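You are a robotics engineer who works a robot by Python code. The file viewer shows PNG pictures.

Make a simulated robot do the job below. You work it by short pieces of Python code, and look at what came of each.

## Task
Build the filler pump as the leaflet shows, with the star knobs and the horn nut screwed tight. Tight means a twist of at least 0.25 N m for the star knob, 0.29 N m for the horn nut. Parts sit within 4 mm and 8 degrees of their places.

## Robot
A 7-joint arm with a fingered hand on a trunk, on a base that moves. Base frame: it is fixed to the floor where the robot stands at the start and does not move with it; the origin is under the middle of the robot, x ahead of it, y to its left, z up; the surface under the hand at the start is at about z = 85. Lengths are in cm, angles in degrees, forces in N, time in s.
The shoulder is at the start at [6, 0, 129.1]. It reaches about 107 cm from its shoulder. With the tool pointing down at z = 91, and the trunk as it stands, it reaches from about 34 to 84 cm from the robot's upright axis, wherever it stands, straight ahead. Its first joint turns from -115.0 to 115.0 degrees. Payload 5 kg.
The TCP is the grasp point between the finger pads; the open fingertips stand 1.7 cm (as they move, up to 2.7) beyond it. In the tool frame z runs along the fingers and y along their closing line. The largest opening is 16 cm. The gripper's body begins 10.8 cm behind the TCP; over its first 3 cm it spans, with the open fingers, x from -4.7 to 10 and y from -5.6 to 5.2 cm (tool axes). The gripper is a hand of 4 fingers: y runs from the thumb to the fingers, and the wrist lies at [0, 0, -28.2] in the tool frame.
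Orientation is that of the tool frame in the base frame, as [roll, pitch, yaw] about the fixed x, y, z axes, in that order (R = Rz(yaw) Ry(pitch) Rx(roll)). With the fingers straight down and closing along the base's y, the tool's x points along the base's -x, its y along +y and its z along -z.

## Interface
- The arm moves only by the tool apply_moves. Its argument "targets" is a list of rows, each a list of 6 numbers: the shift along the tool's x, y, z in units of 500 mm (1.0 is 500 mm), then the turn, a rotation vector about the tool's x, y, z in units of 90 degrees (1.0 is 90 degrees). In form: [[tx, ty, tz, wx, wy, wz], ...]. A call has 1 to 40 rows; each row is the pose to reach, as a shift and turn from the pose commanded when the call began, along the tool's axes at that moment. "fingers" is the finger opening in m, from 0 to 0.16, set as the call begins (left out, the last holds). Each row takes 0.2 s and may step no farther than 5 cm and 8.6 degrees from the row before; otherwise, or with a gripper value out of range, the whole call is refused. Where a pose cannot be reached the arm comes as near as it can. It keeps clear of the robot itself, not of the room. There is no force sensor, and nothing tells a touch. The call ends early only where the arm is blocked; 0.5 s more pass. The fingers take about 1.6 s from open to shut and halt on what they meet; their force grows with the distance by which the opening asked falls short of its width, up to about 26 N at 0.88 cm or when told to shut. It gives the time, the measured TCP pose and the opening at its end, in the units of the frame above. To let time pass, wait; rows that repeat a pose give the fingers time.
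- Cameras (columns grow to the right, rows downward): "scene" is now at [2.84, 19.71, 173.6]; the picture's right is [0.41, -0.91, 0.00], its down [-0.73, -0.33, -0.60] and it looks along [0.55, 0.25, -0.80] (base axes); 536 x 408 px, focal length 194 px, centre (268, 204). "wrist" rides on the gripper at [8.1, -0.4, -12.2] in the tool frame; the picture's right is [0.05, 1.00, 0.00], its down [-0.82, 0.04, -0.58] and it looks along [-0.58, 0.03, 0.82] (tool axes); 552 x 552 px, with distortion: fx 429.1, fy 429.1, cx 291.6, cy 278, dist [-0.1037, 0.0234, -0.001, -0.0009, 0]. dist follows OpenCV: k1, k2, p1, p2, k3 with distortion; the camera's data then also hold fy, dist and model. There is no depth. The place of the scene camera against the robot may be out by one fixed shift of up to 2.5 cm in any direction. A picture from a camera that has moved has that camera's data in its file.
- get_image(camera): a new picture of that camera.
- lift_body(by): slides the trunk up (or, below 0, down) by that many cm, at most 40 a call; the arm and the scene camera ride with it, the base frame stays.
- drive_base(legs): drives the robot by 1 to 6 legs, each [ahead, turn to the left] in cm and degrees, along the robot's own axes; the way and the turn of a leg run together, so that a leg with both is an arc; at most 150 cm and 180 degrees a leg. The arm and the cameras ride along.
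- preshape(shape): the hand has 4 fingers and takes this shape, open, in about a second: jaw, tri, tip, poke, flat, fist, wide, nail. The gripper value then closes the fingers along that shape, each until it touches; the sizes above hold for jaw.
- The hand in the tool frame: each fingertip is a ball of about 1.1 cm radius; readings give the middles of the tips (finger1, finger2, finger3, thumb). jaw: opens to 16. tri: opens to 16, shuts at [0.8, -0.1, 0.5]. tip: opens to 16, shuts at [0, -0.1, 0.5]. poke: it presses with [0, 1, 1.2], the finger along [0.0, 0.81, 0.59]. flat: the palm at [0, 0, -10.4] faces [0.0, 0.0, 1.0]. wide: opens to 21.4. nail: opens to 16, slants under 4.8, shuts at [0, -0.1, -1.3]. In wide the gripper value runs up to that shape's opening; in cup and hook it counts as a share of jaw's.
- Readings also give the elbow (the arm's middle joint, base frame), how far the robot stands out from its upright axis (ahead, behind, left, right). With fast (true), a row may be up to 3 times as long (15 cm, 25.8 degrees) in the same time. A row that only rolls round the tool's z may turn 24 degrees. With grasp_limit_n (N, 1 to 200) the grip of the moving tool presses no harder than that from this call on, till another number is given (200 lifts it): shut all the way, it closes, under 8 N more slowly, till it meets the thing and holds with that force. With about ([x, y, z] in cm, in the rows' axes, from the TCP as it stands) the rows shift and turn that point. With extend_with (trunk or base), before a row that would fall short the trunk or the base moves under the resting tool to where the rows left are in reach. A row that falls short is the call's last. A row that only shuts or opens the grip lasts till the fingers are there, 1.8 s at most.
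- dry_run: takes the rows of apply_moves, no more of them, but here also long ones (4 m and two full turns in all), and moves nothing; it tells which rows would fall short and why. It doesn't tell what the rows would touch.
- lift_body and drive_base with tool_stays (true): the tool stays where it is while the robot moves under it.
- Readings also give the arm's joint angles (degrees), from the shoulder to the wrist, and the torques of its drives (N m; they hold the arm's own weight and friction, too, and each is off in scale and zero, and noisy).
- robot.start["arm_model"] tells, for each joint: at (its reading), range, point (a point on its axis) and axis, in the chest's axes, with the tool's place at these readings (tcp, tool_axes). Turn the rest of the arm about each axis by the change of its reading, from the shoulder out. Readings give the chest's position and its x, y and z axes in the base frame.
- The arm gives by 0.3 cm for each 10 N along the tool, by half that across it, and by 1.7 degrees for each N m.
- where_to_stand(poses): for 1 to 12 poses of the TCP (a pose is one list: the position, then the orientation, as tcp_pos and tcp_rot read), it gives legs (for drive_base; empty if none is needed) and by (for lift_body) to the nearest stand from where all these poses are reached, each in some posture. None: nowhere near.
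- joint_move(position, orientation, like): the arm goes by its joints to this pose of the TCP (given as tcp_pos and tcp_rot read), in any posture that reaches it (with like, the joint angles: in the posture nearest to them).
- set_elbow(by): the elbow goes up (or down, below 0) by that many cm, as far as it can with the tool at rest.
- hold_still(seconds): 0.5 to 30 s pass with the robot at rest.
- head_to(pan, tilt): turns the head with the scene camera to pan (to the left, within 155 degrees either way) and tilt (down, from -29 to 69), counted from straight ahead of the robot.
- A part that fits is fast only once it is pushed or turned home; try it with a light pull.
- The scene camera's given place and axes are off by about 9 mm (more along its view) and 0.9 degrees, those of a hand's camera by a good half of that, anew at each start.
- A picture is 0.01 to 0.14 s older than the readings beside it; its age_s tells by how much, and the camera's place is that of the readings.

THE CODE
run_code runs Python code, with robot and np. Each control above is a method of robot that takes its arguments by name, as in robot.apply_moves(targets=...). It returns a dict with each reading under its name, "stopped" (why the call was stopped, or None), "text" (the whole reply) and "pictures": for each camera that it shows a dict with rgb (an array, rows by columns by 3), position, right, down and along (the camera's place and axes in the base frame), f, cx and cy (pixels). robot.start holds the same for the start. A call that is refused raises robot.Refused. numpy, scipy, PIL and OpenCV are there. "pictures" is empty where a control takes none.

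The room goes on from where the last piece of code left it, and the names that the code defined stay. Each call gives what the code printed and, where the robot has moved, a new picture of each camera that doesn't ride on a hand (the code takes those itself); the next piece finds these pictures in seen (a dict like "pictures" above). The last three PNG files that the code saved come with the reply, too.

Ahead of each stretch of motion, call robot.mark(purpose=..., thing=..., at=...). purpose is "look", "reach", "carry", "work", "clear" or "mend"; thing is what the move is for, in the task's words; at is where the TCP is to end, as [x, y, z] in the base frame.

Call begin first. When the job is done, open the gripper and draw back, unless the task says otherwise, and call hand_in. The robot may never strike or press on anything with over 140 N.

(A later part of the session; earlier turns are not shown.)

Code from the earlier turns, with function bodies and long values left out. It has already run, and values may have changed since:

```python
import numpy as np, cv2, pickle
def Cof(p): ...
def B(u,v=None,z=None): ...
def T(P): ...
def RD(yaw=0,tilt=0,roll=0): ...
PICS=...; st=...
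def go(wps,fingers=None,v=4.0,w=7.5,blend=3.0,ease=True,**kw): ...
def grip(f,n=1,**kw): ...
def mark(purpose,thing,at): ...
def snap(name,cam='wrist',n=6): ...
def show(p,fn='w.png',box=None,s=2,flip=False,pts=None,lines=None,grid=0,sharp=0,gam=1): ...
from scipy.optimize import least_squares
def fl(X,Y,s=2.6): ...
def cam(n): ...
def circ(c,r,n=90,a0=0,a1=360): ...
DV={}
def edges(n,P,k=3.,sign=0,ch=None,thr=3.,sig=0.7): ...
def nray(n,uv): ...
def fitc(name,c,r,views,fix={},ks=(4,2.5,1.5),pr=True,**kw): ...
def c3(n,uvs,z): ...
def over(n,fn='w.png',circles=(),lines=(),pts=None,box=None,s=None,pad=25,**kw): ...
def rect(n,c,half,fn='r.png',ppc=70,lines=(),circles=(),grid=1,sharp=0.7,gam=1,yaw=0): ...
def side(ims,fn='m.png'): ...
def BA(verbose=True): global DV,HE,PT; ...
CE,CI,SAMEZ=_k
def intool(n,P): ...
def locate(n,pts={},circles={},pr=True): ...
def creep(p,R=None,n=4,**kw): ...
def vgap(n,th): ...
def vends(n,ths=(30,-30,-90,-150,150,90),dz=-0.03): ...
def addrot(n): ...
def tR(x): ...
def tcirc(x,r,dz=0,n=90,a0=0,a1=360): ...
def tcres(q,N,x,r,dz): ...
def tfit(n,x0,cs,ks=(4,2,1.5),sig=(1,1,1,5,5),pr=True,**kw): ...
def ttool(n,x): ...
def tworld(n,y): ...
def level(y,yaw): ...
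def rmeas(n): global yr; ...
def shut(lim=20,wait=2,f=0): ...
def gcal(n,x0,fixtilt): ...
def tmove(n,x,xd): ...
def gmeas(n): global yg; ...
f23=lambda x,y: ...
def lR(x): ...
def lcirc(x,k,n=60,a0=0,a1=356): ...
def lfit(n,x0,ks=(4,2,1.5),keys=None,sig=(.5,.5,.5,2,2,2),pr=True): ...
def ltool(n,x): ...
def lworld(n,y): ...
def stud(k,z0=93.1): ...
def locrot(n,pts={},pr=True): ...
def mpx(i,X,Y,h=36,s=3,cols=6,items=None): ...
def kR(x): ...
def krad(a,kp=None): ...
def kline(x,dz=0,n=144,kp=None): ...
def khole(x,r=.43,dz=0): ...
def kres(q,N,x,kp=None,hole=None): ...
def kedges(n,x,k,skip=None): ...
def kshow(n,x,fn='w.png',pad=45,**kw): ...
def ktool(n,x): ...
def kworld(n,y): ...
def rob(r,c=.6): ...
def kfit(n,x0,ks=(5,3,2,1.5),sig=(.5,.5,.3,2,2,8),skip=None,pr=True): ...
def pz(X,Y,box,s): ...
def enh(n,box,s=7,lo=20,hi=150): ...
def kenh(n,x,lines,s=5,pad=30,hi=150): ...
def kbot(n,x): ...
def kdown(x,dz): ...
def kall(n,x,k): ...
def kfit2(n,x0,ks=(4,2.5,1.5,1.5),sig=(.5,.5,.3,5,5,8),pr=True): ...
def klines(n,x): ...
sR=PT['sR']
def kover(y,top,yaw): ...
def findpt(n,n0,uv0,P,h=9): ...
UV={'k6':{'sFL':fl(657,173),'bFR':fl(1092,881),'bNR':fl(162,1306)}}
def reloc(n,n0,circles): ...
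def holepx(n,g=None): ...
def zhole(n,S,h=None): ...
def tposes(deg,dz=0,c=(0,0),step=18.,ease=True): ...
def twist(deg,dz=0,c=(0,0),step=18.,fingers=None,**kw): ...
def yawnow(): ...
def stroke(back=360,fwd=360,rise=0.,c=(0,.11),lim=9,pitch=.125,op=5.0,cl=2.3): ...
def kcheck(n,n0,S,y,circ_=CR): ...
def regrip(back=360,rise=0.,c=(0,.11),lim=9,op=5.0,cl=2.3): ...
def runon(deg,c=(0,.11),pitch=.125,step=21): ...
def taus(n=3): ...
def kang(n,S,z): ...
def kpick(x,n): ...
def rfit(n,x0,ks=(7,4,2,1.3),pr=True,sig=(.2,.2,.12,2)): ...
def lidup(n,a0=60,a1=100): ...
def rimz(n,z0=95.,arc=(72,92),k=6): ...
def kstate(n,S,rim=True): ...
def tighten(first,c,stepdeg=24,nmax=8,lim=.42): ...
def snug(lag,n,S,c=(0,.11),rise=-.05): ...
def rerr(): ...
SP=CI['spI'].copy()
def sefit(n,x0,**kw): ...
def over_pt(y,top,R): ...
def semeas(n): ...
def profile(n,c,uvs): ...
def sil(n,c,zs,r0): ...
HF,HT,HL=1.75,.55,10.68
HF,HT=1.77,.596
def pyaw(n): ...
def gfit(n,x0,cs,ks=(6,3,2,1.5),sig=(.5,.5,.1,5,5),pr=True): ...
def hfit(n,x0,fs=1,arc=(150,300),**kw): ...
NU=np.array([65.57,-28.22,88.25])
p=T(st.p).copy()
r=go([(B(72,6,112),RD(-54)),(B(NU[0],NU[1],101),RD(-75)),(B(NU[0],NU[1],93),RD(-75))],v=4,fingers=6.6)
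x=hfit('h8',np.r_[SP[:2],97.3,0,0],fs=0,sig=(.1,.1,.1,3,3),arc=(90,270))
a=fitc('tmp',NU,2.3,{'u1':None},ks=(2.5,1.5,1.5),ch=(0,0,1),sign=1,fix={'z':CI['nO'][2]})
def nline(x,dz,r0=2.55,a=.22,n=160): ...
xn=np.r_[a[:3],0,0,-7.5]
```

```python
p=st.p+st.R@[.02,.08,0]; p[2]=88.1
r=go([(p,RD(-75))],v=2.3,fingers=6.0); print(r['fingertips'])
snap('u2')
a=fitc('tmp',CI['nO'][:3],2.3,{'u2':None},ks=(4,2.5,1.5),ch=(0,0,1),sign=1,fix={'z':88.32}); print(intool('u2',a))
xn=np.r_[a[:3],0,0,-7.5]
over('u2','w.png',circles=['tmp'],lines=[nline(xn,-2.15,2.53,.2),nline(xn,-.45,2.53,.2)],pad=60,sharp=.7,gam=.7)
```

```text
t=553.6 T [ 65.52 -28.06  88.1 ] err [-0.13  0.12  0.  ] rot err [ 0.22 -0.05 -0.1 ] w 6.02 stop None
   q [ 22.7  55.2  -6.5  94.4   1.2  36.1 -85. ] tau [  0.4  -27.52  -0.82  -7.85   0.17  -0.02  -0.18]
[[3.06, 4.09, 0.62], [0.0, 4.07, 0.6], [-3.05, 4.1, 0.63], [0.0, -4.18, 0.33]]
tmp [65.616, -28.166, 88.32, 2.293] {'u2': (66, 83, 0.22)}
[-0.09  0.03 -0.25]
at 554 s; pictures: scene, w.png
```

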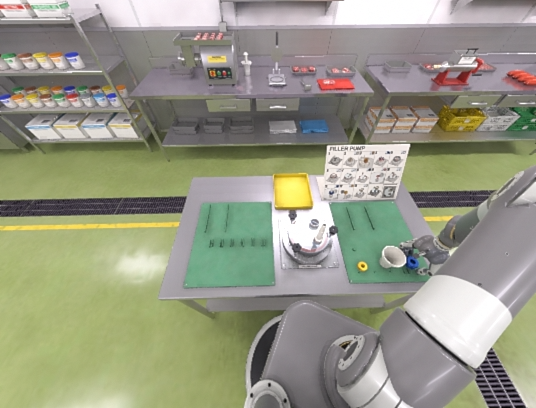

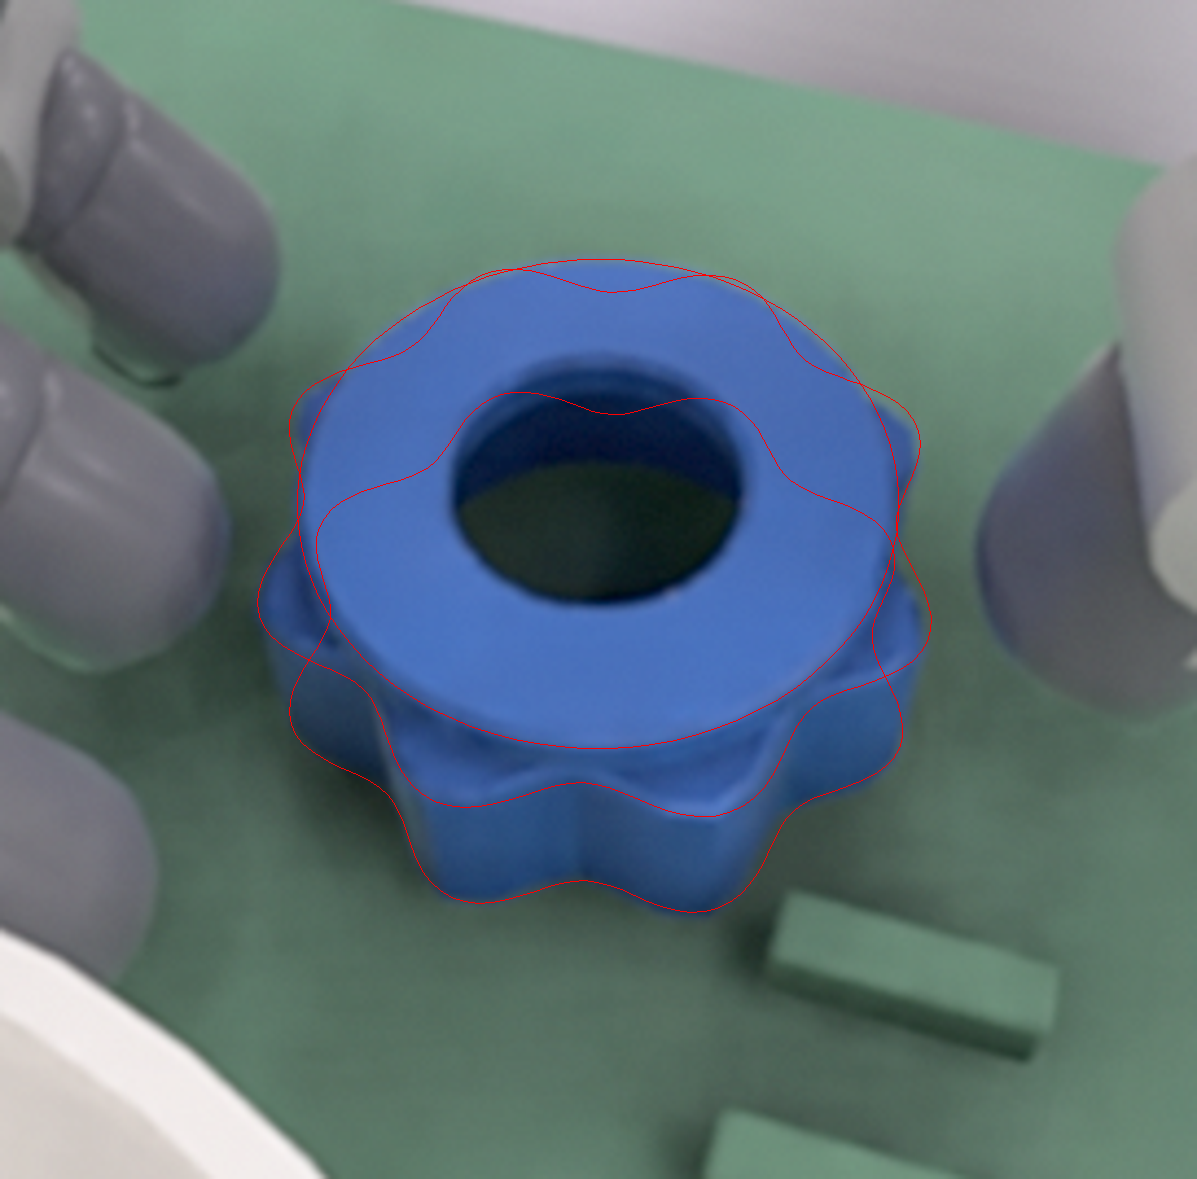

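```python
src='''
NP=[2.53,.2,0.,2.17,2.29,1.17]
def nrad(a,p): return p[0]+p[1]*np.cos(8*a)+p[2]*np.cos(16*a)
def nres(q,N,x,p,dz):
    x=kdown(x,dz); R=kR(x); o=(q['position']-x[:3])@R; v=N@Cof(q).T@R; t=-o[2]/v[:,2]; X=o+v*t[:,None]; a=np.arctan2(X[:,1],X[:,0]); rr=np.hypot(X[:,0],X[:,1])
    r=nrad(a,p); dr=(nrad(a+.01,p)-nrad(a-.01,p))/.02
    e=np.c_[np.cos(a),np.sin(a),0*a]; tg=e*dr[:,None]+np.c_[-np.sin(a),np.cos(a),0*a]*r[:,None]
    nrm=np.cross(v,tg); nrm/=np.linalg.norm(nrm,axis=1,keepdims=True)
    return (rr-r)*np.abs((nrm*e).sum(1))/t*q['f']
def ncurves(n,x):
    q=cam(n); d=(q['position']-x[:3])@kR(x); a0=np.arctan2(d[1],d[0]); W=lambda a,r,z:np.c_[r*np.cos(a),r*np.sin(a),np.full(len(a),z)]@kR(x).T+x[:3]
    a=a0+np.radians(np.linspace(-72,72,60))
    return [W(np.linspace(0,2*np.pi,91),NP[4],0),W(a0+np.radians(np.linspace(-95,95,40)),NP[5],0),W(a,nrad(a,NP),-NP[3])]
def nedges(n,x,k):
    a,b,c=ncurves(n,x)
    return [nray(n,e) if len(e) else np.zeros((0,3)) for e in (edges(n,a,k,ch=(-1,0,1.5),sign=1),edges(n,b,k,ch=(-1,0,1),sign=-1),edges(n,c,k,ch=(-1,-.3,1.3),sign=1))]
def nall(q,E,x,p): return [kres(q,E[0],x,hole=p[4]),kres(q,E[1],x,hole=p[5]),nres(q,E[2],x,p,p[3])]
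def nfit(n,x0,ks=(5,3,2,1.5),sig=(.5,.5,.2,4,4,8),pr=True):
    q=cam(n); x0=np.array(x0,float); x=x0.copy()
    for k in ks:
        E=nedges(n,x,k); c=max(.6,k/2.5)
        x=least_squares(lambda x:np.concatenate([rob(r,c)/.3*np.sqrt(w/max(len(r),w)) for r,w in zip(nall(q,E,x,NP),(20,8,16))]+[(x-x0)/np.array(sig)]),x).x
    st.nsc=sum((np.abs(r)<.7).sum() for r in nall(q,E,x,NP))
    if pr: print('nut',n,np.round(x,3).tolist(),[(len(r),round(float(np.median(np.abs(r))),2)) for r in nall(q,E,x,NP) if len(r)])
    return x
'''
open('h11.py','a').write(src); exec(src)
for k in (3,2,1.5):
    E=nedges('u2',xn,k); q=cam('u2')
    s=least_squares(lambda p:np.concatenate(nall(q,E,np.r_[p[:2],88.32,0,0,p[2]],p[3:])),np.r_[xn[:2],xn[5],NP],loss='cauchy',f_scale=.6).x
    xn=np.r_[s[:2],88.32,0,0,s[2]]; NP=list(s[3:]); print(np.round(s,3))
nfit('u2',xn); nfit('u1',xn)
shut(12); snap('u3'); x=nfit('u3',xn,ks=(8,5,3,1.5)); yn=ktool('u3',x); print(yn)
over('u3','w.png',lines=ncurves('u3',x),pad=80,sharp=.7,gam=.7)
```

```text
[ 65.61 -28.16  -9.04   2.5    0.22  -0.     2.23   2.29   1.13]
[ 65.61 -28.16  -9.     2.48   0.22   0.     2.26   2.28   1.13]
[ 65.61 -28.16  -8.99   2.48   0.22   0.     2.26   2.28   1.13]
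nut u2 [65.613, -28.161, 88.319, -0.095, -0.044, -8.981] [(84, 0.17), (40, 0.13), (55, 0.12)]
nut u1 [65.691, -28.135, 88.34, 0.096, 0.091, -8.978] [(83, 0.28), (40, 0.16), (57, 0.15)]
554.7 4.46 [[2.97, 2.72, 0.62], [-0.09, 3.54, 0.72], [-3.02, 2.75, 0.55], [-0.02, -3.81, 0.37]]
555.2 3.99 [[2.92, 1.85, 0.61], [-0.09, 3.54, 0.72], [-2.99, 2.11, 0.74], [0.01, -3.89, 0.43]]
555.7 3.87 [[3.08, 1.61, 0.68], [-0.01, 3.37, 0.73], [-3.04, 2.11, 0.53], [-0.01, -3.76, 0.32]]
nut u3 [65.444, -28.184, 88.304, -0.139, 0.068, -8.3] [(81, 0.2), (40, 0.1), (37, 0.12)]
(array([-0.02, -0.13, -0.22]), array([[-0.39,  0.92,  0.  ],
       [ 0.92,  0.39,  0.  ],
       [-0.  ,  0.  , -1.  ]]))
at 556 s; pictures: scene, w.png
```

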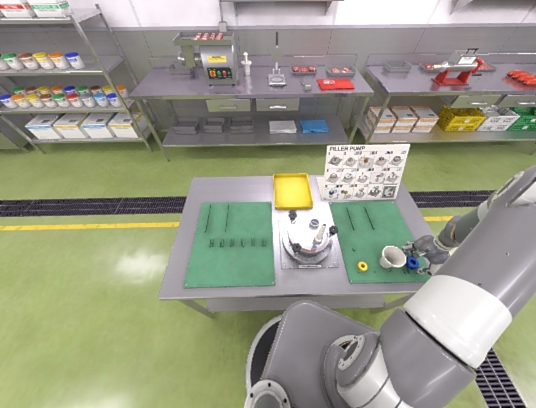

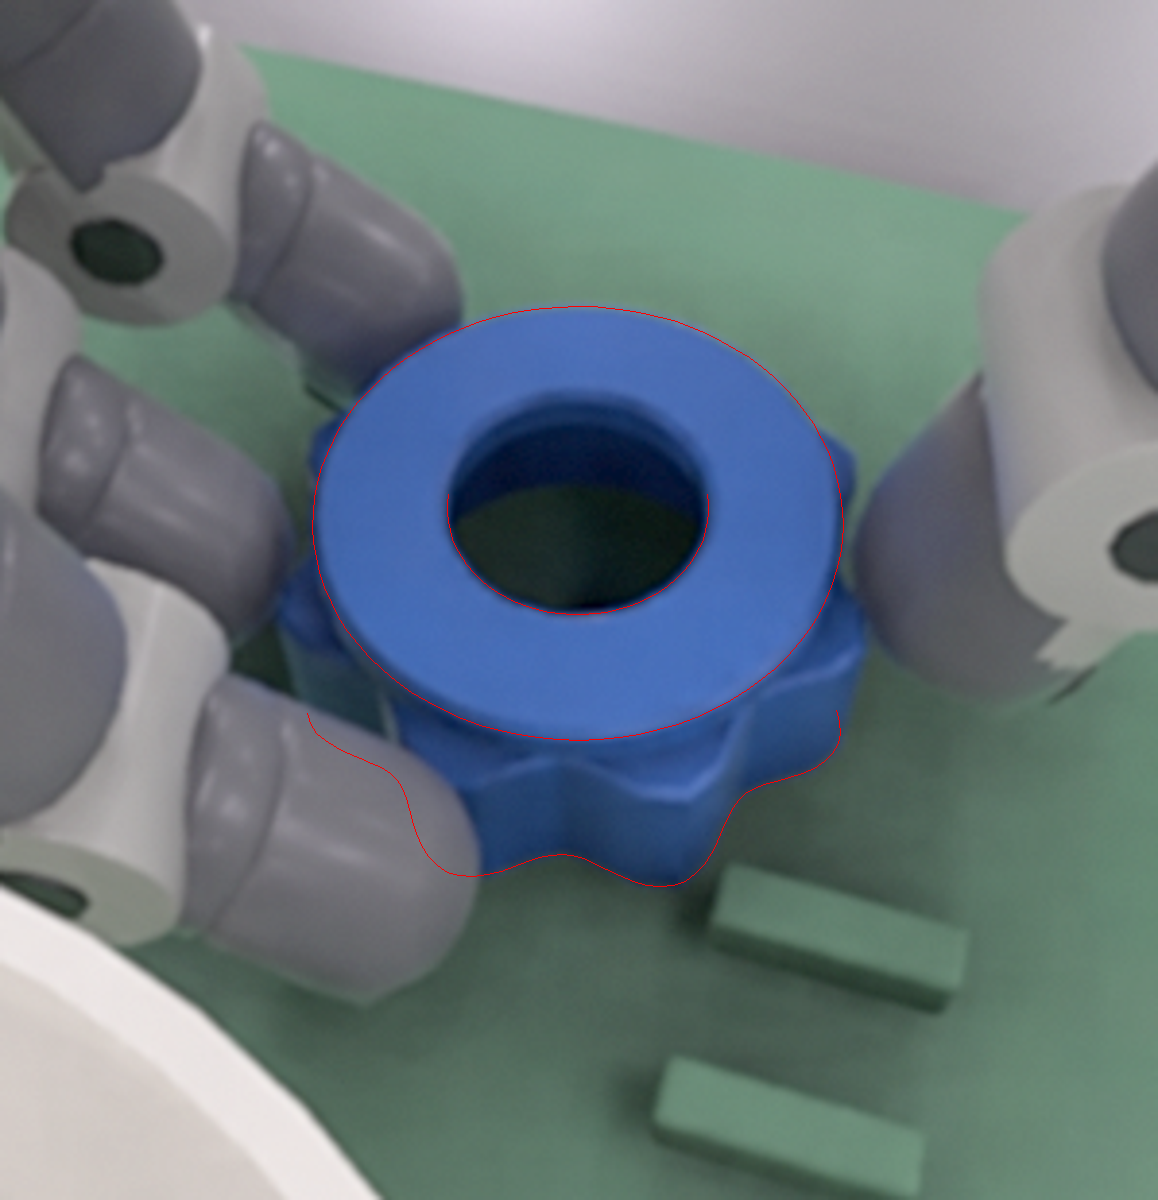

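```python
HX=np.array([73.839,13.886,97.19,.27,.4]); HTOP=HX[:3]+tR(HX)[:,2]*HL; print(HTOP)
mark('carry','horn nut',B(SP[0],SP[1],98.3))
p=T(st.p).copy(); r=go([(B(p+[0,0,3]),None)],v=1.6); print(r['fingertips'])
snap('u4'); x=nfit('u4',kworld('u4',yn)); yn=ktool('u4',x); print(yn)
assert abs(yn[0][2]+.2)<.25 and abs(yn[1][2,2])>.9985
Y0=68
r=go([(B(p[0]+.3,p[1],101),RD(-72)),(B(69,-10,112),RD(5)),(B(HTOP[0],HTOP[1]-2,113.5),RD(60)),(kover(yn,[HTOP[0],HTOP[1],111.5],Y0),RD(Y0))],v=3.6,w=8.3)
snap('u5'); x=nfit('u5',kworld('u5',yn)); print(ktool('u5',x)); print(r['joints allow a turn about the tool\'s z of'])
over('u5','w.png',lines=ncurves('u5',x)+[tcirc(HX,HF),tcirc(HX,HT,HL),tcirc(HX,1.1,6.75)],box=(0,0,552,552),s=2.6,sharp=.7)
```

```text
[ 73.91  13.84 107.87]
t=557.0 T [ 65.54 -28.3   91.08] err [-0.11 -0.12 -0.02] rot err [ 0.12 -0.07 -0.1 ] w 3.7 stop None
   q [ 22.5  51.7  -6.9  95.5   0.   38.8 -85.4] tau [ -0.15 -28.21  -2.06  -7.84  -0.11   0.07  -0.02]
[[2.96, 1.49, 0.5], [0.01, 3.42, 0.56], [-2.99, 1.99, 0.58], [-0.03, -3.73, 0.3]]
nut u4 [65.445, -28.206, 91.137, -0.133, 0.145, -8.698] [(81, 0.25), (40, 0.29), (37, 0.14)]
(array([-0.03, -0.08, -0.23]), array([[-0.4 ,  0.92,  0.  ],
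       [ 0.92,  0.4 ,  0.  ],
       [ 0.  ,  0.  , -1.  ]]))
t=561.9 T [ 73.84  13.93 111.13] err [ 0.01  0.09 -0.14] rot err [0.06 0.41 0.2 ] w 3.7 stop None
   q [   6.8   16.3   30.   122.9  -25.1   50.9 -166.2] tau [  0.62 -16.42   2.41  -9.17   0.14   0.11  -0.1 ]
nut u5 [73.815, 13.841, 111.309, 0.409, -0.634, 134.254] [(82, 0.39), (40, 0.69), (38, 0.15)]
(array([-0.07, -0.06, -0.19]), array([[-0.41,  0.91,  0.01],
       [ 0.91,  0.41,  0.01],
       [ 0.  ,  0.02, -1.  ]]))
[360.0, -30.0]
at 562 s; pictures: scene, w.png
```

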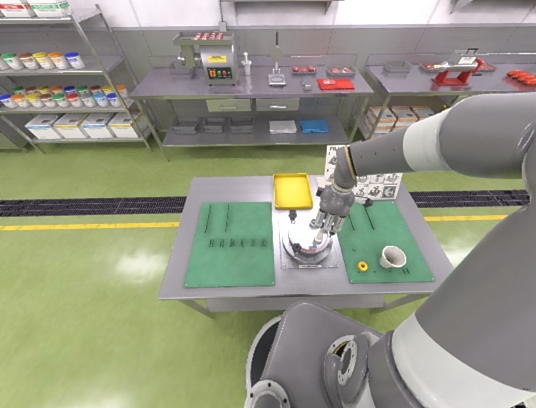

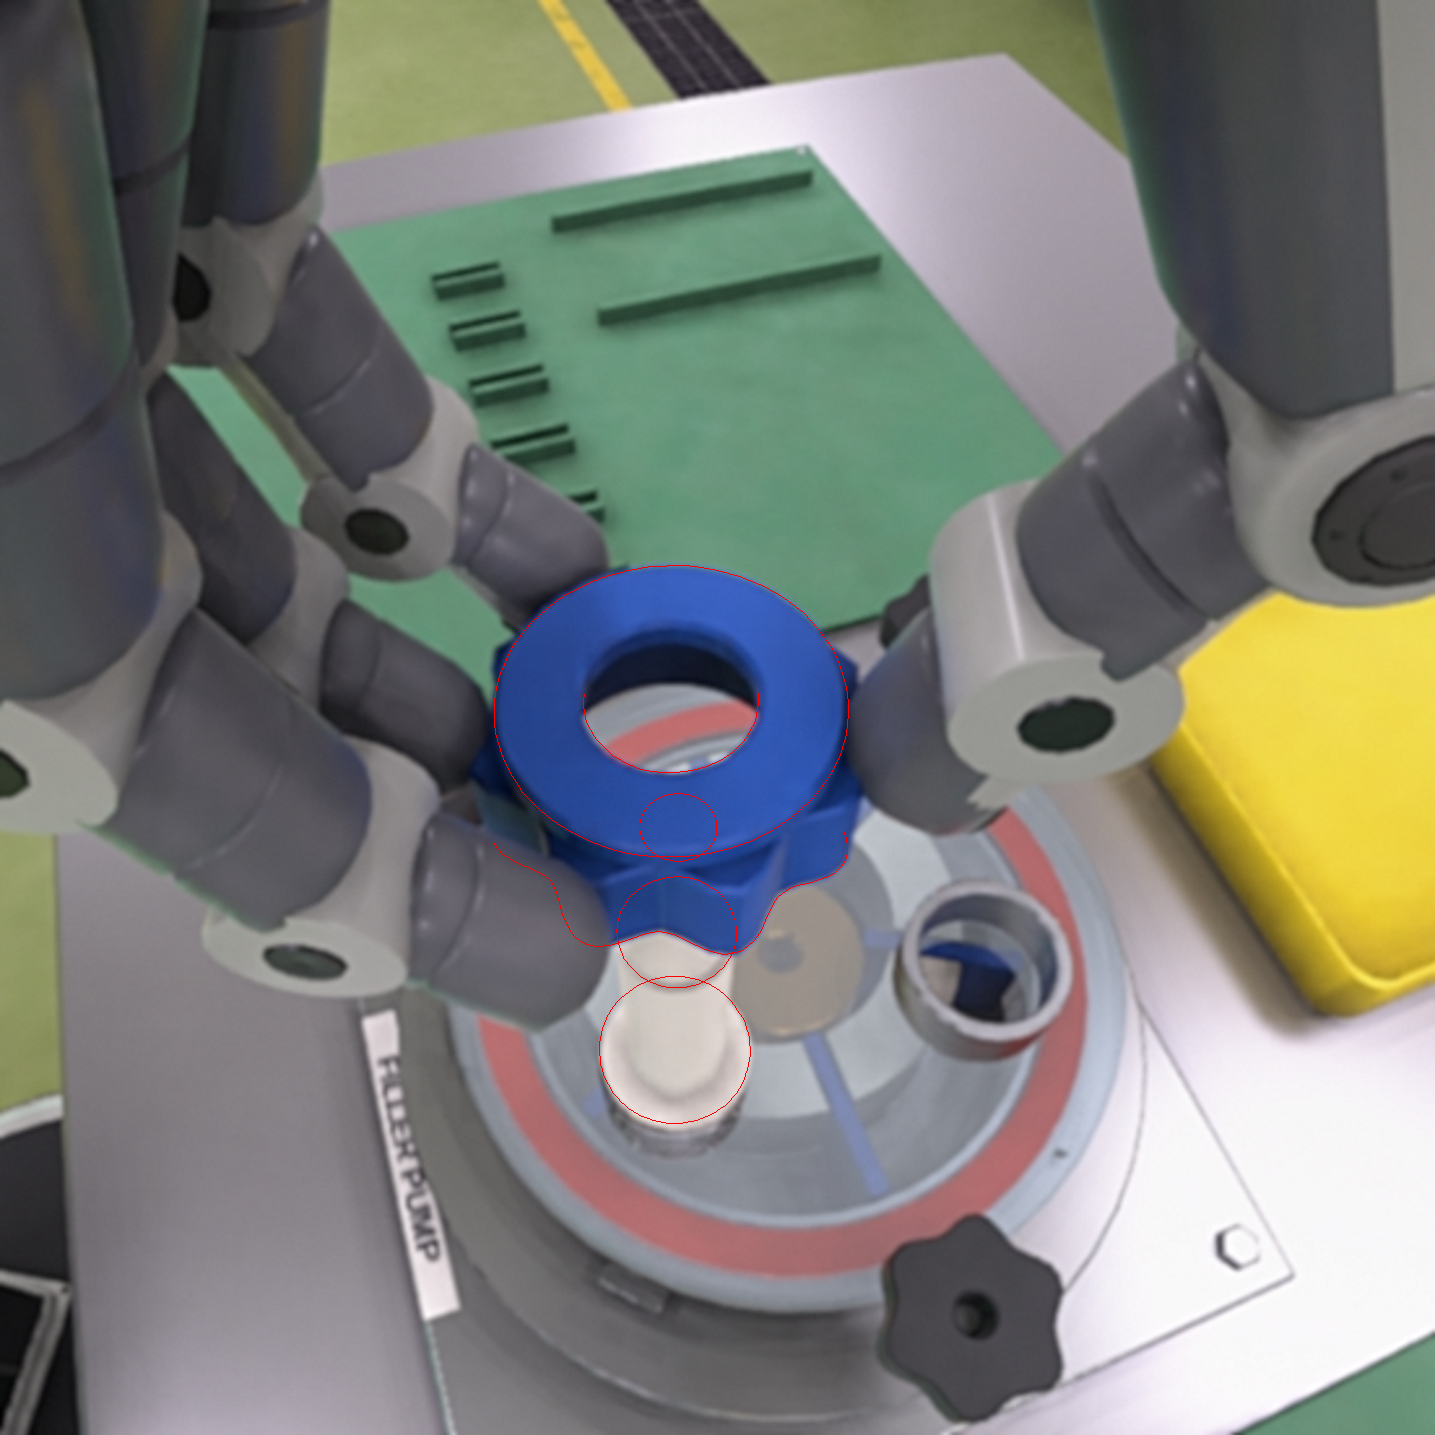

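```python
p=T(st.p).copy()
r=go([(B(p+[0,0,-6.45]),None)],v=1.2)
snap('u6'); x=nfit('u6',kworld('u6',yn)); print(ktool('u6',x)[0])
h=gfit('u6',HX,[(HT,HL,None,dict(sign=-1)),(HF,0,[(140,220)],{})],sig=(.1,.1,.05,3,3))
ax=h[:3]+tR(h)[:,2]*(x[2]-h[2]); print('nut - horn',x[:2]-ax[:2])
over('u6','w.png',lines=ncurves('u6',x)+[tcirc(h,HF),tcirc(h,HT,HL),tcirc(h,.91,x[2]-h[2])],pad=50,sharp=.7)
```

```text
t=563.8 T [ 73.66  13.75 104.85] err [-0.16 -0.09  0.03] rot err [0.11 0.28 0.1 ] w 3.7 stop None
   q [   3.6   24.    26.7  124.8  -28.9   40.9 -157.7] tau [ -1.25 -17.25   2.12  -8.41  -0.15   0.08  -0.03]
nut u6 [73.811, 13.914, 104.899, 0.516, -0.616, 134.238] [(73, 0.44), (34, 0.72), (38, 0.19)]
[-0.07 -0.05 -0.19]
fit u6 [73.793, 13.823, 97.252, -0.309, 0.035] [(89, 0.09), (20, 0.07)]
nut - horn [0.01 0.05]
at 564 s; pictures: scene, w.png
```

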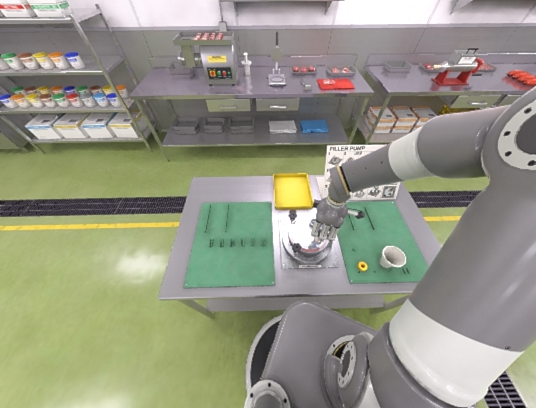

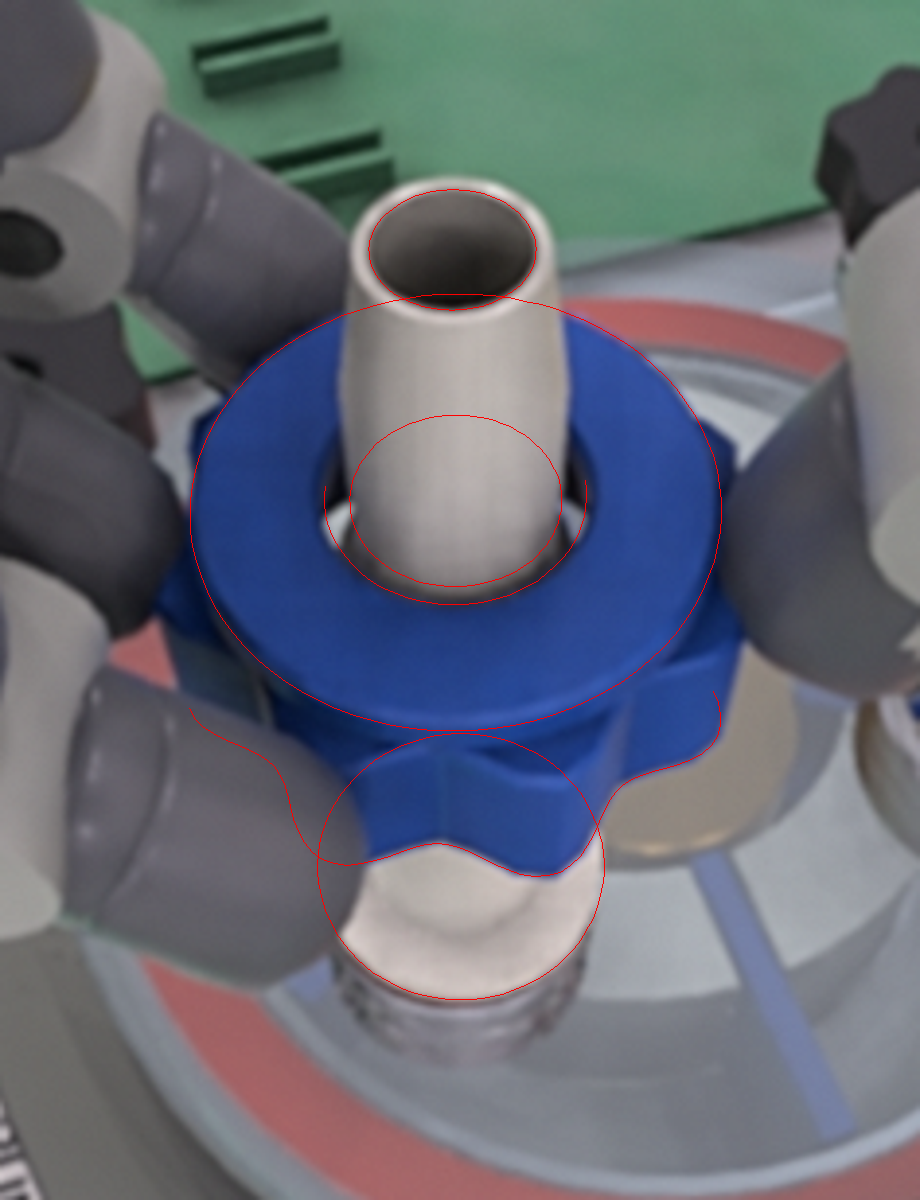

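```python
yn=ktool('u6',x); p=T(st.p).copy()
r=creep(B(p+[0,-.01,-1.15]),n=5)
snap('u7'); x=nfit('u7',kworld('u7',yn)); print(ktool('u7',x)[0],r['fingertips'])
ok=abs(ktool('u7',x)[0][2]-yn[0][2])<.1 and r['tcp_pos'][2]-st.p[2]<.2
if ok:
    p=T(st.p).copy(); r=go([(B(p[0]+.02,p[1],100.3),None)],v=1.0)
    snap('u8'); locrot('u8'); x=nfit('u8',kworld('u8',yn)); print(ktool('u8',x)[0],x[:2]-SP[:2],r['fingertips'])
n='u8' if ok else 'u7'
over(n,'w.png',lines=ncurves(n,x)+[tcirc(h,HF),circ([SP[0],SP[1],94.25],1.78)],box=(0,0,552,552),s=2.6,sharp=.7)
```

```text
t=565.0 T [ 73.88  13.77 104.27] err [ 0.05 -0.06  0.6 ] rot err [-0.06  0.13 -0.  ] w 3.79 stop None
   q [   3.    24.9   26.1  124.6  -29.6   40.  -156.5] tau [ -1.13 -12.27   2.36  -4.58   0.1   -0.13  -0.01]
nut u7 [73.955, 14.004, 104.398, -2.257, 1.994, 134.0] [(75, 0.47), (39, 0.86), (34, 0.15)]
[-0.11 -0.07 -0.34] [[3.0, 1.35, 0.43], [0.01, 3.42, 0.56], [-2.99, 1.99, 0.58], [0.02, -3.71, 0.28]]
at 565 s; pictures: scene, w.png
```

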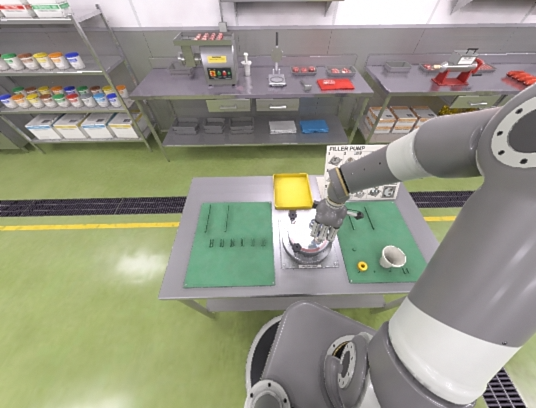

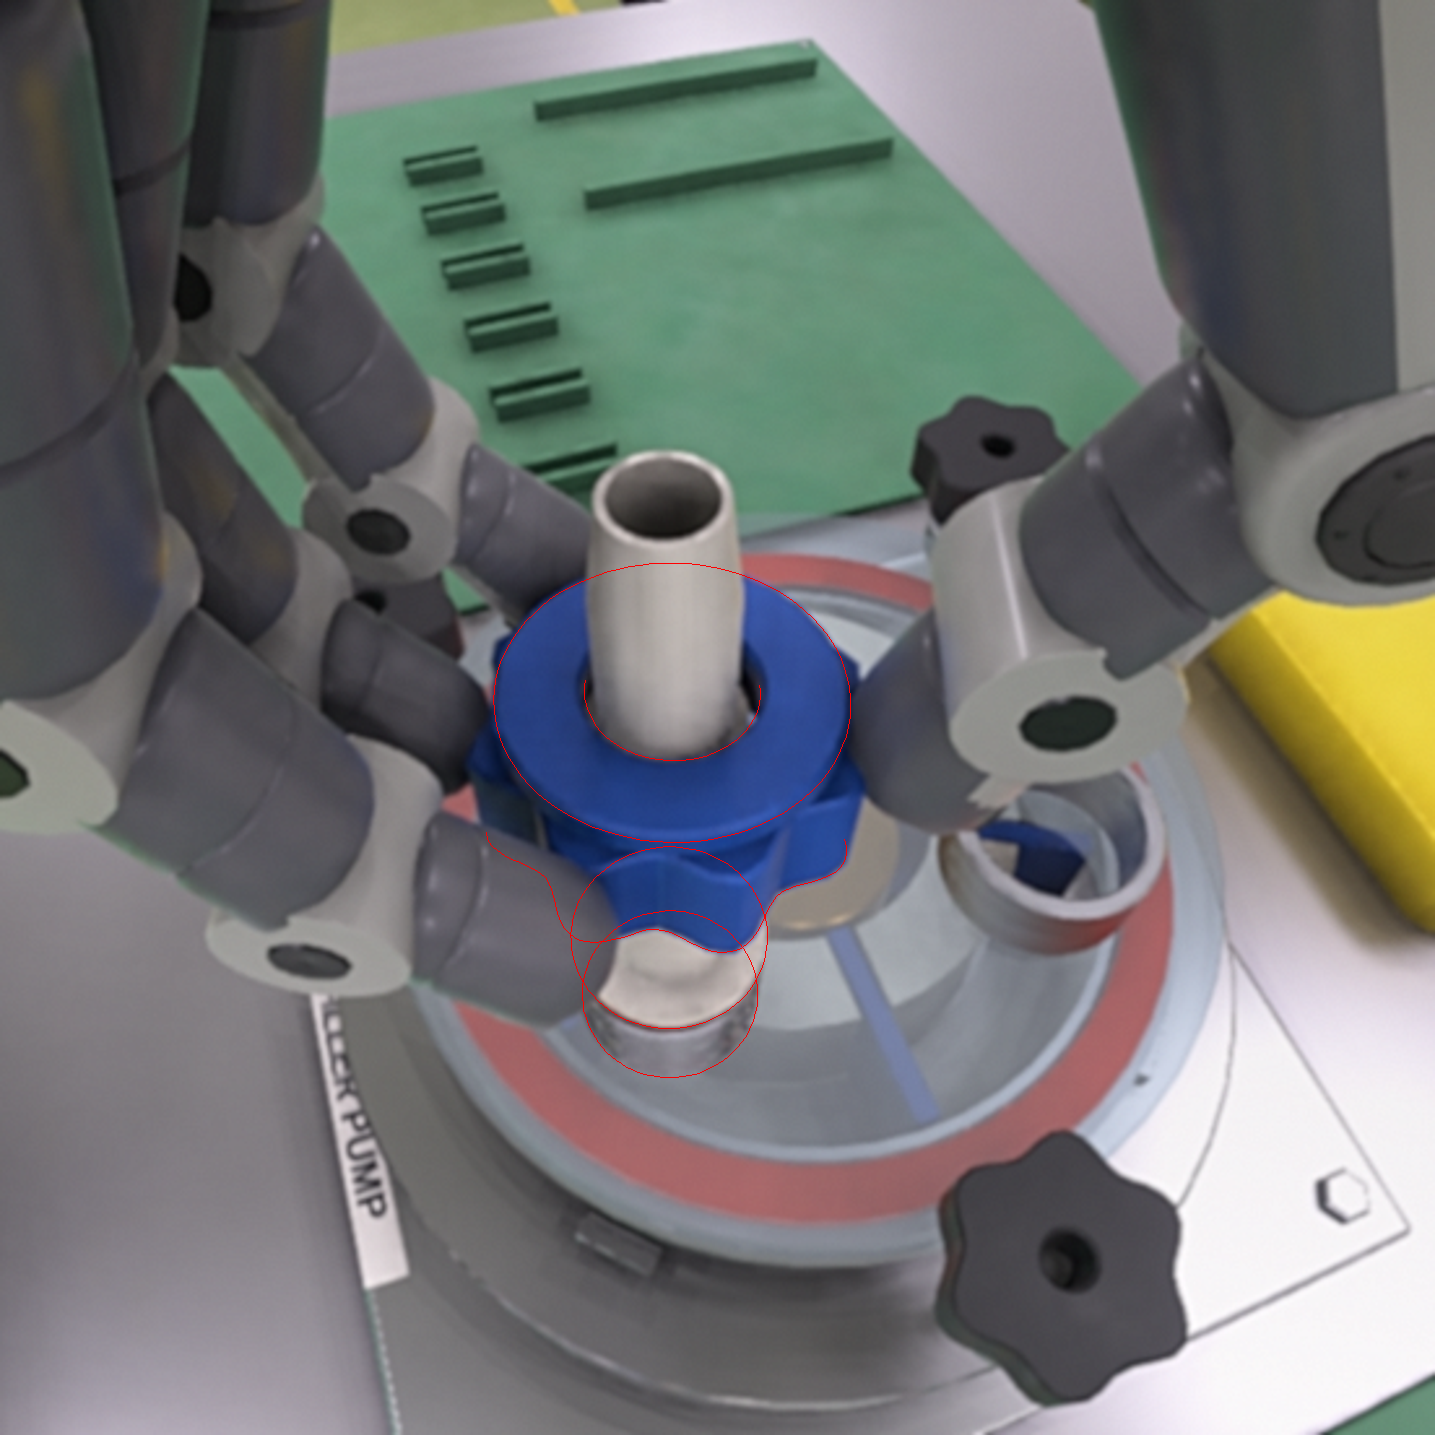

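```python
def nh(n,x,h):
    h=gfit(n,h,[(HT,HL,None,dict(sign=-1)),(HF,0,[(150,220)],{})],sig=(.1,.1,.03,3,3))
    c=x[:3]-kR(x)[:,2]*.4; ax=h[:3]+tR(h)[:,2]*(c[2]-h[2]); print('nut - horn',c[:2]-ax[:2],'hole bottom over step %.2f'%(c[2]-h[2]-6.75)); return h,c[:2]-ax[:2]
h,d=nh('u7',x,h)
side([over(n,None,lines=ncurves(n,xx)[:2]+[tcirc(h,1.1,6.75)],box=(235,200,355,380),s=6,sharp=.8,gam=.7) for n,xx in(('u7',x),)]+[show('u7',None,box=(235,200,355,380),s=6,flip=True,sharp=.8,gam=.6)])
```

```text
fit u7 [73.818, 13.864, 97.23, -0.06, 0.067] [(89, 0.08), (17, 0.16)]
nut - horn [0.12 0.12] hole bottom over step 0.02
at 565 s; pictures: m.png
```

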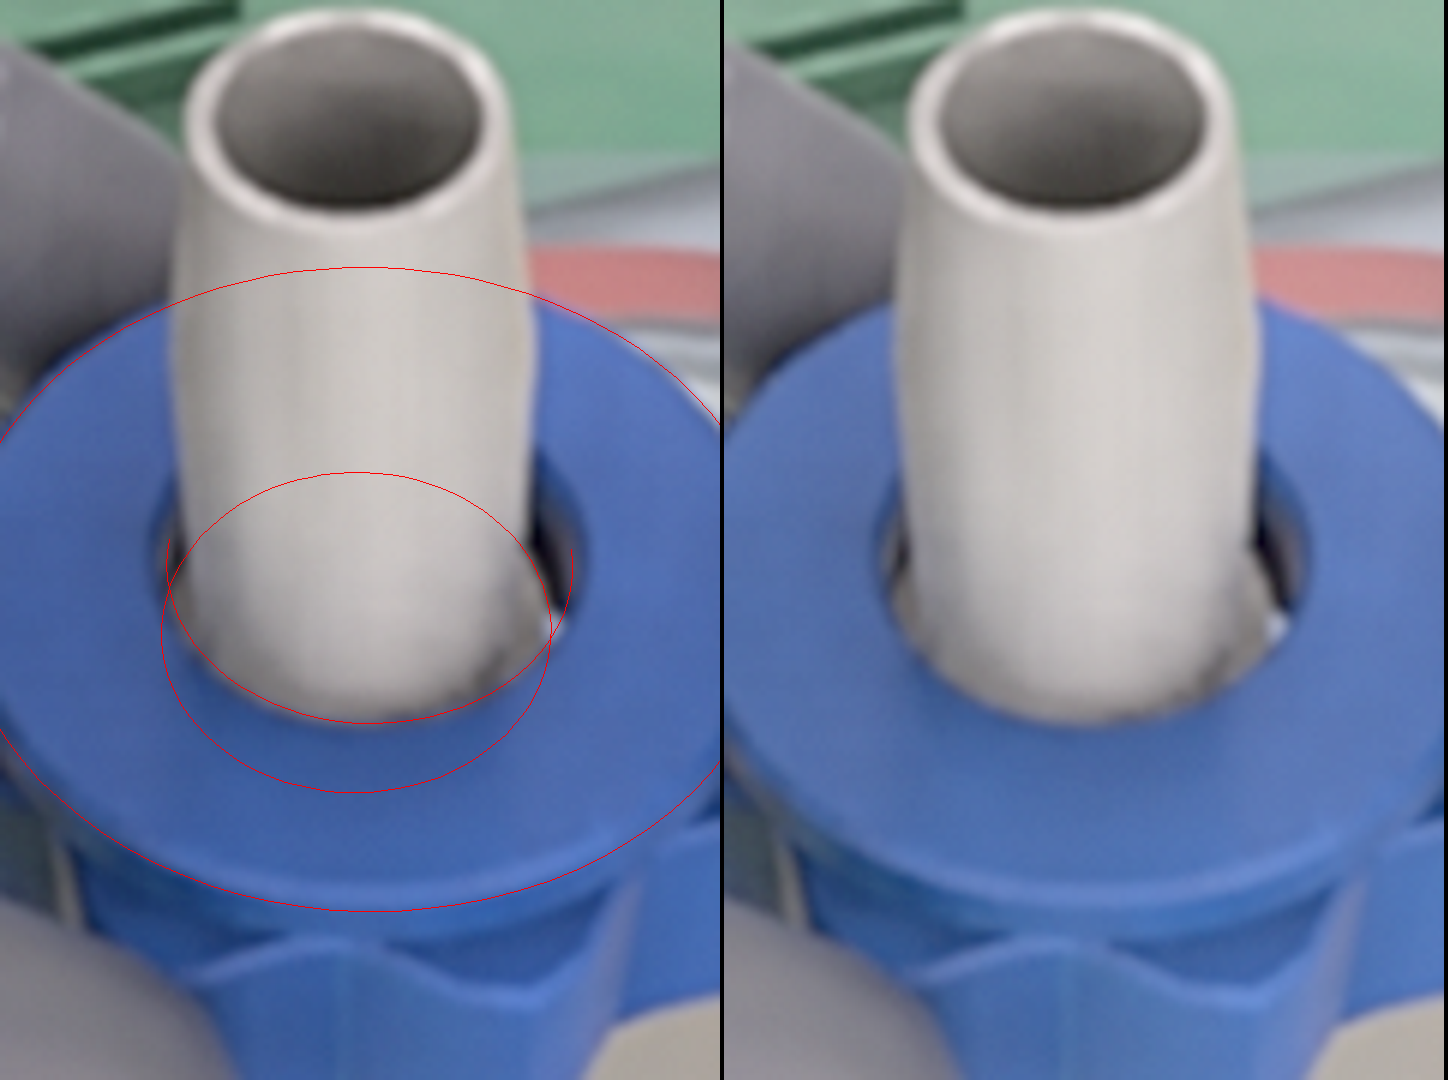

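```python
mark('mend','horn nut',st.p+[0,0,.7])
p=T(st.p).copy()
r=creep(B(p+[-.05,-.07,.72]),n=5)
snap('u8'); x=nfit('u8',kworld('u8',ktool('u7',x))); yn=ktool('u8',x); print(yn[0]); h,d=nh('u8',x,h)
```

```text
t=566.2 T [ 73.66  13.92 104.29] err [-0.11  0.17 -0.1 ] rot err [0.04 0.09 0.1 ] w 3.81 stop None
   q [   3.4   24.5   26.5  125.   -29.3   40.1 -157. ] tau [ -0.15 -17.24   2.22  -7.26   0.05   0.31  -0.02]
nut u8 [73.884, 13.815, 104.547, -0.853, 2.005, 133.863] [(74, 0.5), (37, 0.74), (37, 0.14)]
[-0.1  -0.1  -0.29]
fit u8 [73.873, 13.8, 97.281, 0.286, -0.868] [(89, 0.18), (17, 0.06)]
nut - horn [0.1  0.04] hole bottom over step 0.12
at 566 s; pictures: scene
```

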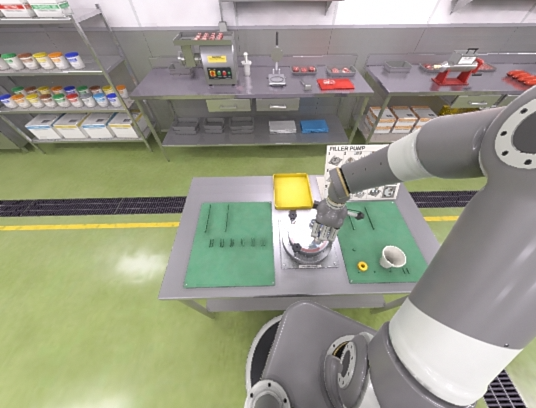

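```python
p=T(st.p).copy()
r=creep(B(p+[-.09,-.02,-.12]),n=4)
snap('u9'); x=nfit('u9',kworld('u9',yn)); print(ktool('u9',x)[0]); h,d=nh('u9',x,h)
if np.linalg.norm(d)<.075:
    p=T(st.p).copy(); r=creep(B(p+[-d[0]/2,-d[1]/2,-.45]),n=4)
    snap('u10'); x=nfit('u10',kworld('u10',yn)); print(ktool('u10',x)[0]); h,d=nh('u10',x,h)
```

```text
t=567.3 T [ 73.8   13.73 104.27] err [ 0.11 -0.01 -0.  ] rot err [0.04 0.09 0.1 ] w 3.78 stop None
   q [   3.5   24.6   26.4  124.9  -29.4   40.1 -157. ] tau [  0.76 -17.27   2.24  -7.8    0.06   0.17  -0.05]
nut u9 [73.859, 13.843, 104.633, -1.083, 1.8, 133.762] [(72, 0.46), (39, 0.82), (36, 0.19)]
[-0.1  -0.09 -0.3 ]
fit u9 [73.81, 13.834, 97.347, 0.229, -0.359] [(89, 0.24), (17, 0.08)]
nut - horn [0.08 0.03] hole bottom over step 0.14
at 567 s; pictures: scene
```

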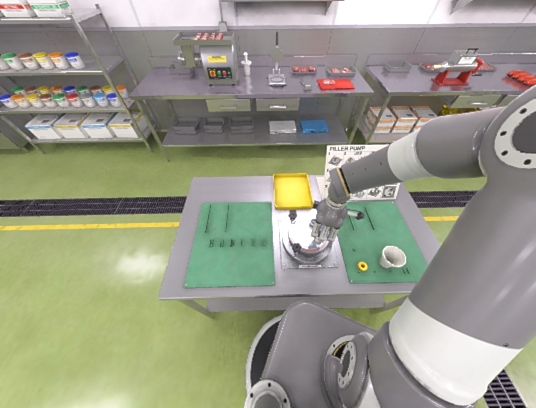

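```python
p=T(st.p).copy(); r=creep(B(p+[-.08,-.02,-.36]),n=5)
h[2]=97.25
snap('u10'); x=nfit('u10',kworld('u10',yn)); print(ktool('u10',x)[0]); h,d=nh('u10',x,h)
show('u10','w.png',box=(235,200,355,380),s=6,flip=True,sharp=.8,gam=.6)
```

```text
t=568.5 T [ 73.66  13.77 104.22] err [0.06 0.05 0.31] rot err [-0.13 -0.06 -0.1 ] w 3.8 stop None
   q [   3.1   24.4   26.3  125.2  -29.6   39.5 -156.3] tau [ -1.16 -14.82   1.86  -4.2   -0.05   0.23   0.06]
nut u10 [73.729, 13.822, 104.376, -1.552, 2.232, 133.806] [(74, 0.45), (39, 0.78), (36, 0.19)]
[-0.11 -0.1  -0.34]
fit u10 [73.645, 13.747, 97.213, 0.368, -0.39] [(89, 0.09), (17, 0.08)]
nut - horn [0.11 0.11] hole bottom over step 0.01
at 569 s; pictures: scene, w.png
```

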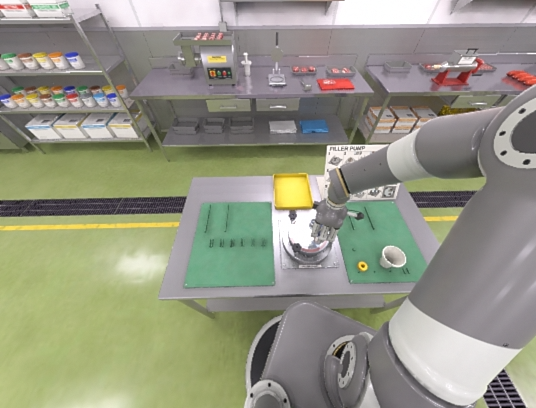

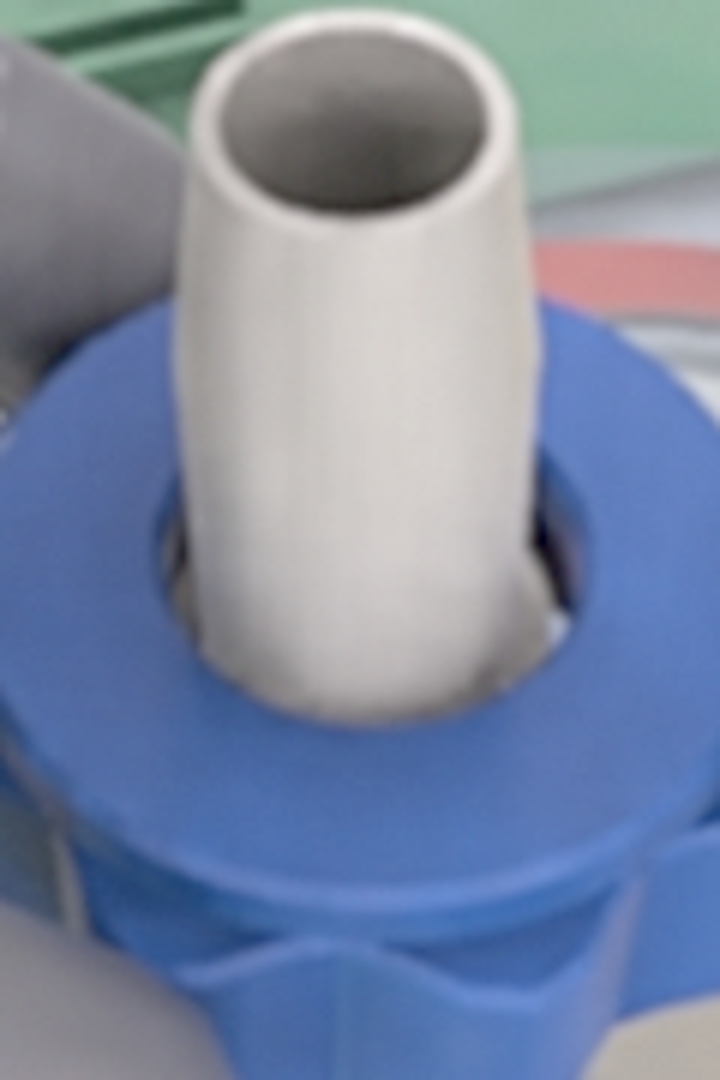

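```python
PT['kR']=np.r_[sR[:2],96.82]; PT['kFL']=np.r_[PT['sFL'][:2],96.82]; PT['kNL']=np.r_[PT['sNL'][:2],96.82]
UV['u7']={'bFR':fl(1343,1194),'kFL':fl(997,445),'mLfl':fl(805,45)}
HH={}
for n in ('u6','u7','u8','u9','u10'):
    DV.pop(n,None)
    if n!='u7': UV[n]={a:findpt(n,'u7',uv,PT[a]) for a,uv in UV['u7'].items()}
for n in ('u6','u7','u8','u9','u10'):
    locate(n,UV[n],{'inO':[(-190,-10)],'inI':[(-180,-20)]})
    x=nfit(n,kworld(n,yn),pr=False)
    h=gfit(n,np.r_[SP[:2],97.22,0,0],[(HT,HL,None,dict(sign=-1)),(HF,0,[(150,220)],{})],sig=(.1,.1,.02,3,3),pr=False)
    c=x[:3]-kR(x)[:,2]*.4; ax=h[:3]+tR(h)[:,2]*(c[2]-h[2])
    print('   ',n,'nut hole',c,'tilt',x[3:5],'horn there',ax[:2],'flange',h[:3],'tilt',h[3:],'d',c[:2]-ax[:2],'cmd',T(PICS[n]['cmd'][0]))
```

```text
dv u6 [-0.03  0.    0.06 -0.03 -0.07  0.03]
    u6 nut hole [ 73.79  13.92 104.56] tilt [ 0.49 -0.6 ] horn there [73.78 13.91] flange [73.78 13.84 97.25] tilt [-0.55  0.07] d [0.01 0.01] cmd [ 73.83  13.84 104.82]
dv u7 [-0.05 -0.04  0.09 -0.05 -0.08 -0.01]
    u7 nut hole [ 73.89  13.95 104.08] tilt [-2.31  1.92] horn there [73.8  13.89] flange [73.79 13.84 97.24] tilt [-0.38  0.08] d [0.1  0.06] cmd [ 73.83  13.83 103.67]
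dv u8 [-0.16  0.04  0.04 -0.07 -0.05 -0.02]
    u8 nut hole [ 73.71  13.85 104.19] tilt [-0.92  1.96] horn there [73.63 13.85] flange [73.73 13.85 97.26] tilt [-0.01 -0.86] d [ 0.09 -0.  ] cmd [ 73.78  13.76 104.39]
dv u9 [-0.11  0.01 -0.02 -0.15 -0.01  0.  ]
    u9 nut hole [ 73.74  13.85 104.22] tilt [-1.23  1.79] horn there [73.67 13.87] flange [73.71 13.85 97.26] tilt [-0.15 -0.3 ] d [ 0.06 -0.02] cmd [ 73.69  13.74 104.27]
dv u10 [ 0.03  0.08  0.17 -0.03 -0.1   0.02]
    u10 nut hole [ 73.75  13.89 104.15] tilt [-1.58  2.13] horn there [73.66 13.87] flange [73.7  13.86 97.25] tilt [-0.12 -0.33] d [0.08 0.01] cmd [ 73.61  13.72 103.91]
at 569 s; pictures: none, as the robot has not moved
```

```python
def nmeas(n,n0='u7'):
    global x,h,yn
    snap(n); UV[n]={a:findpt(n,n0,uv,PT[a]) for a,uv in UV[n0].items()}
    locate(n,UV[n],{'inO':[(-190,-10)],'inI':[(-180,-20)]},pr=False)
    x=nfit(n,kworld(n,yn),pr=False); yn=ktool(n,x)
    h=gfit(n,np.r_[SP[:2],97.22,0,0],[(HT,HL,None,dict(sign=-1)),(HF,0,[(150,220)],{})],sig=(.1,.1,.02,3,3),pr=False)
    c=x[:3]-kR(x)[:,2]*.4; ax=h[:3]+tR(h)[:,2]*(c[2]-h[2]); d=c[:2]-ax[:2]
    print('   ',n,'nut hole',c,'tilt',x[3:5],'horn there',ax[:2],'flange',h[:3],'tilt',h[3:],'d',d,'in tool',yn[0]); return d
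p=T(st.p).copy(); r=creep(B(p+[.08,.08,.85]),n=5)
d=nmeas('u11')
show('u11','w.png',box=(235,200,355,380),s=6,flip=True,sharp=.8,gam=.6)
```

```text
t=569.9 T [ 73.71  13.7  104.76] err [ 0.02 -0.1  -0.  ] rot err [-0.11  0.26 -0.1 ] w 3.75 stop None
   q [   3.8   23.9   26.8  125.1  -29.1   40.5 -157.4] tau [  0.44 -17.99   2.22  -8.41   0.     0.15  -0.02]
    u11 nut hole [ 73.78  13.81 104.51] tilt [0.04 2.32] horn there [73.73 13.92] flange [73.73 13.86 97.24] tilt [-0.49  0.  ] d [ 0.05 -0.11] in tool [-0.09 -0.12 -0.27]
at 570 s; pictures: scene, w.png
```

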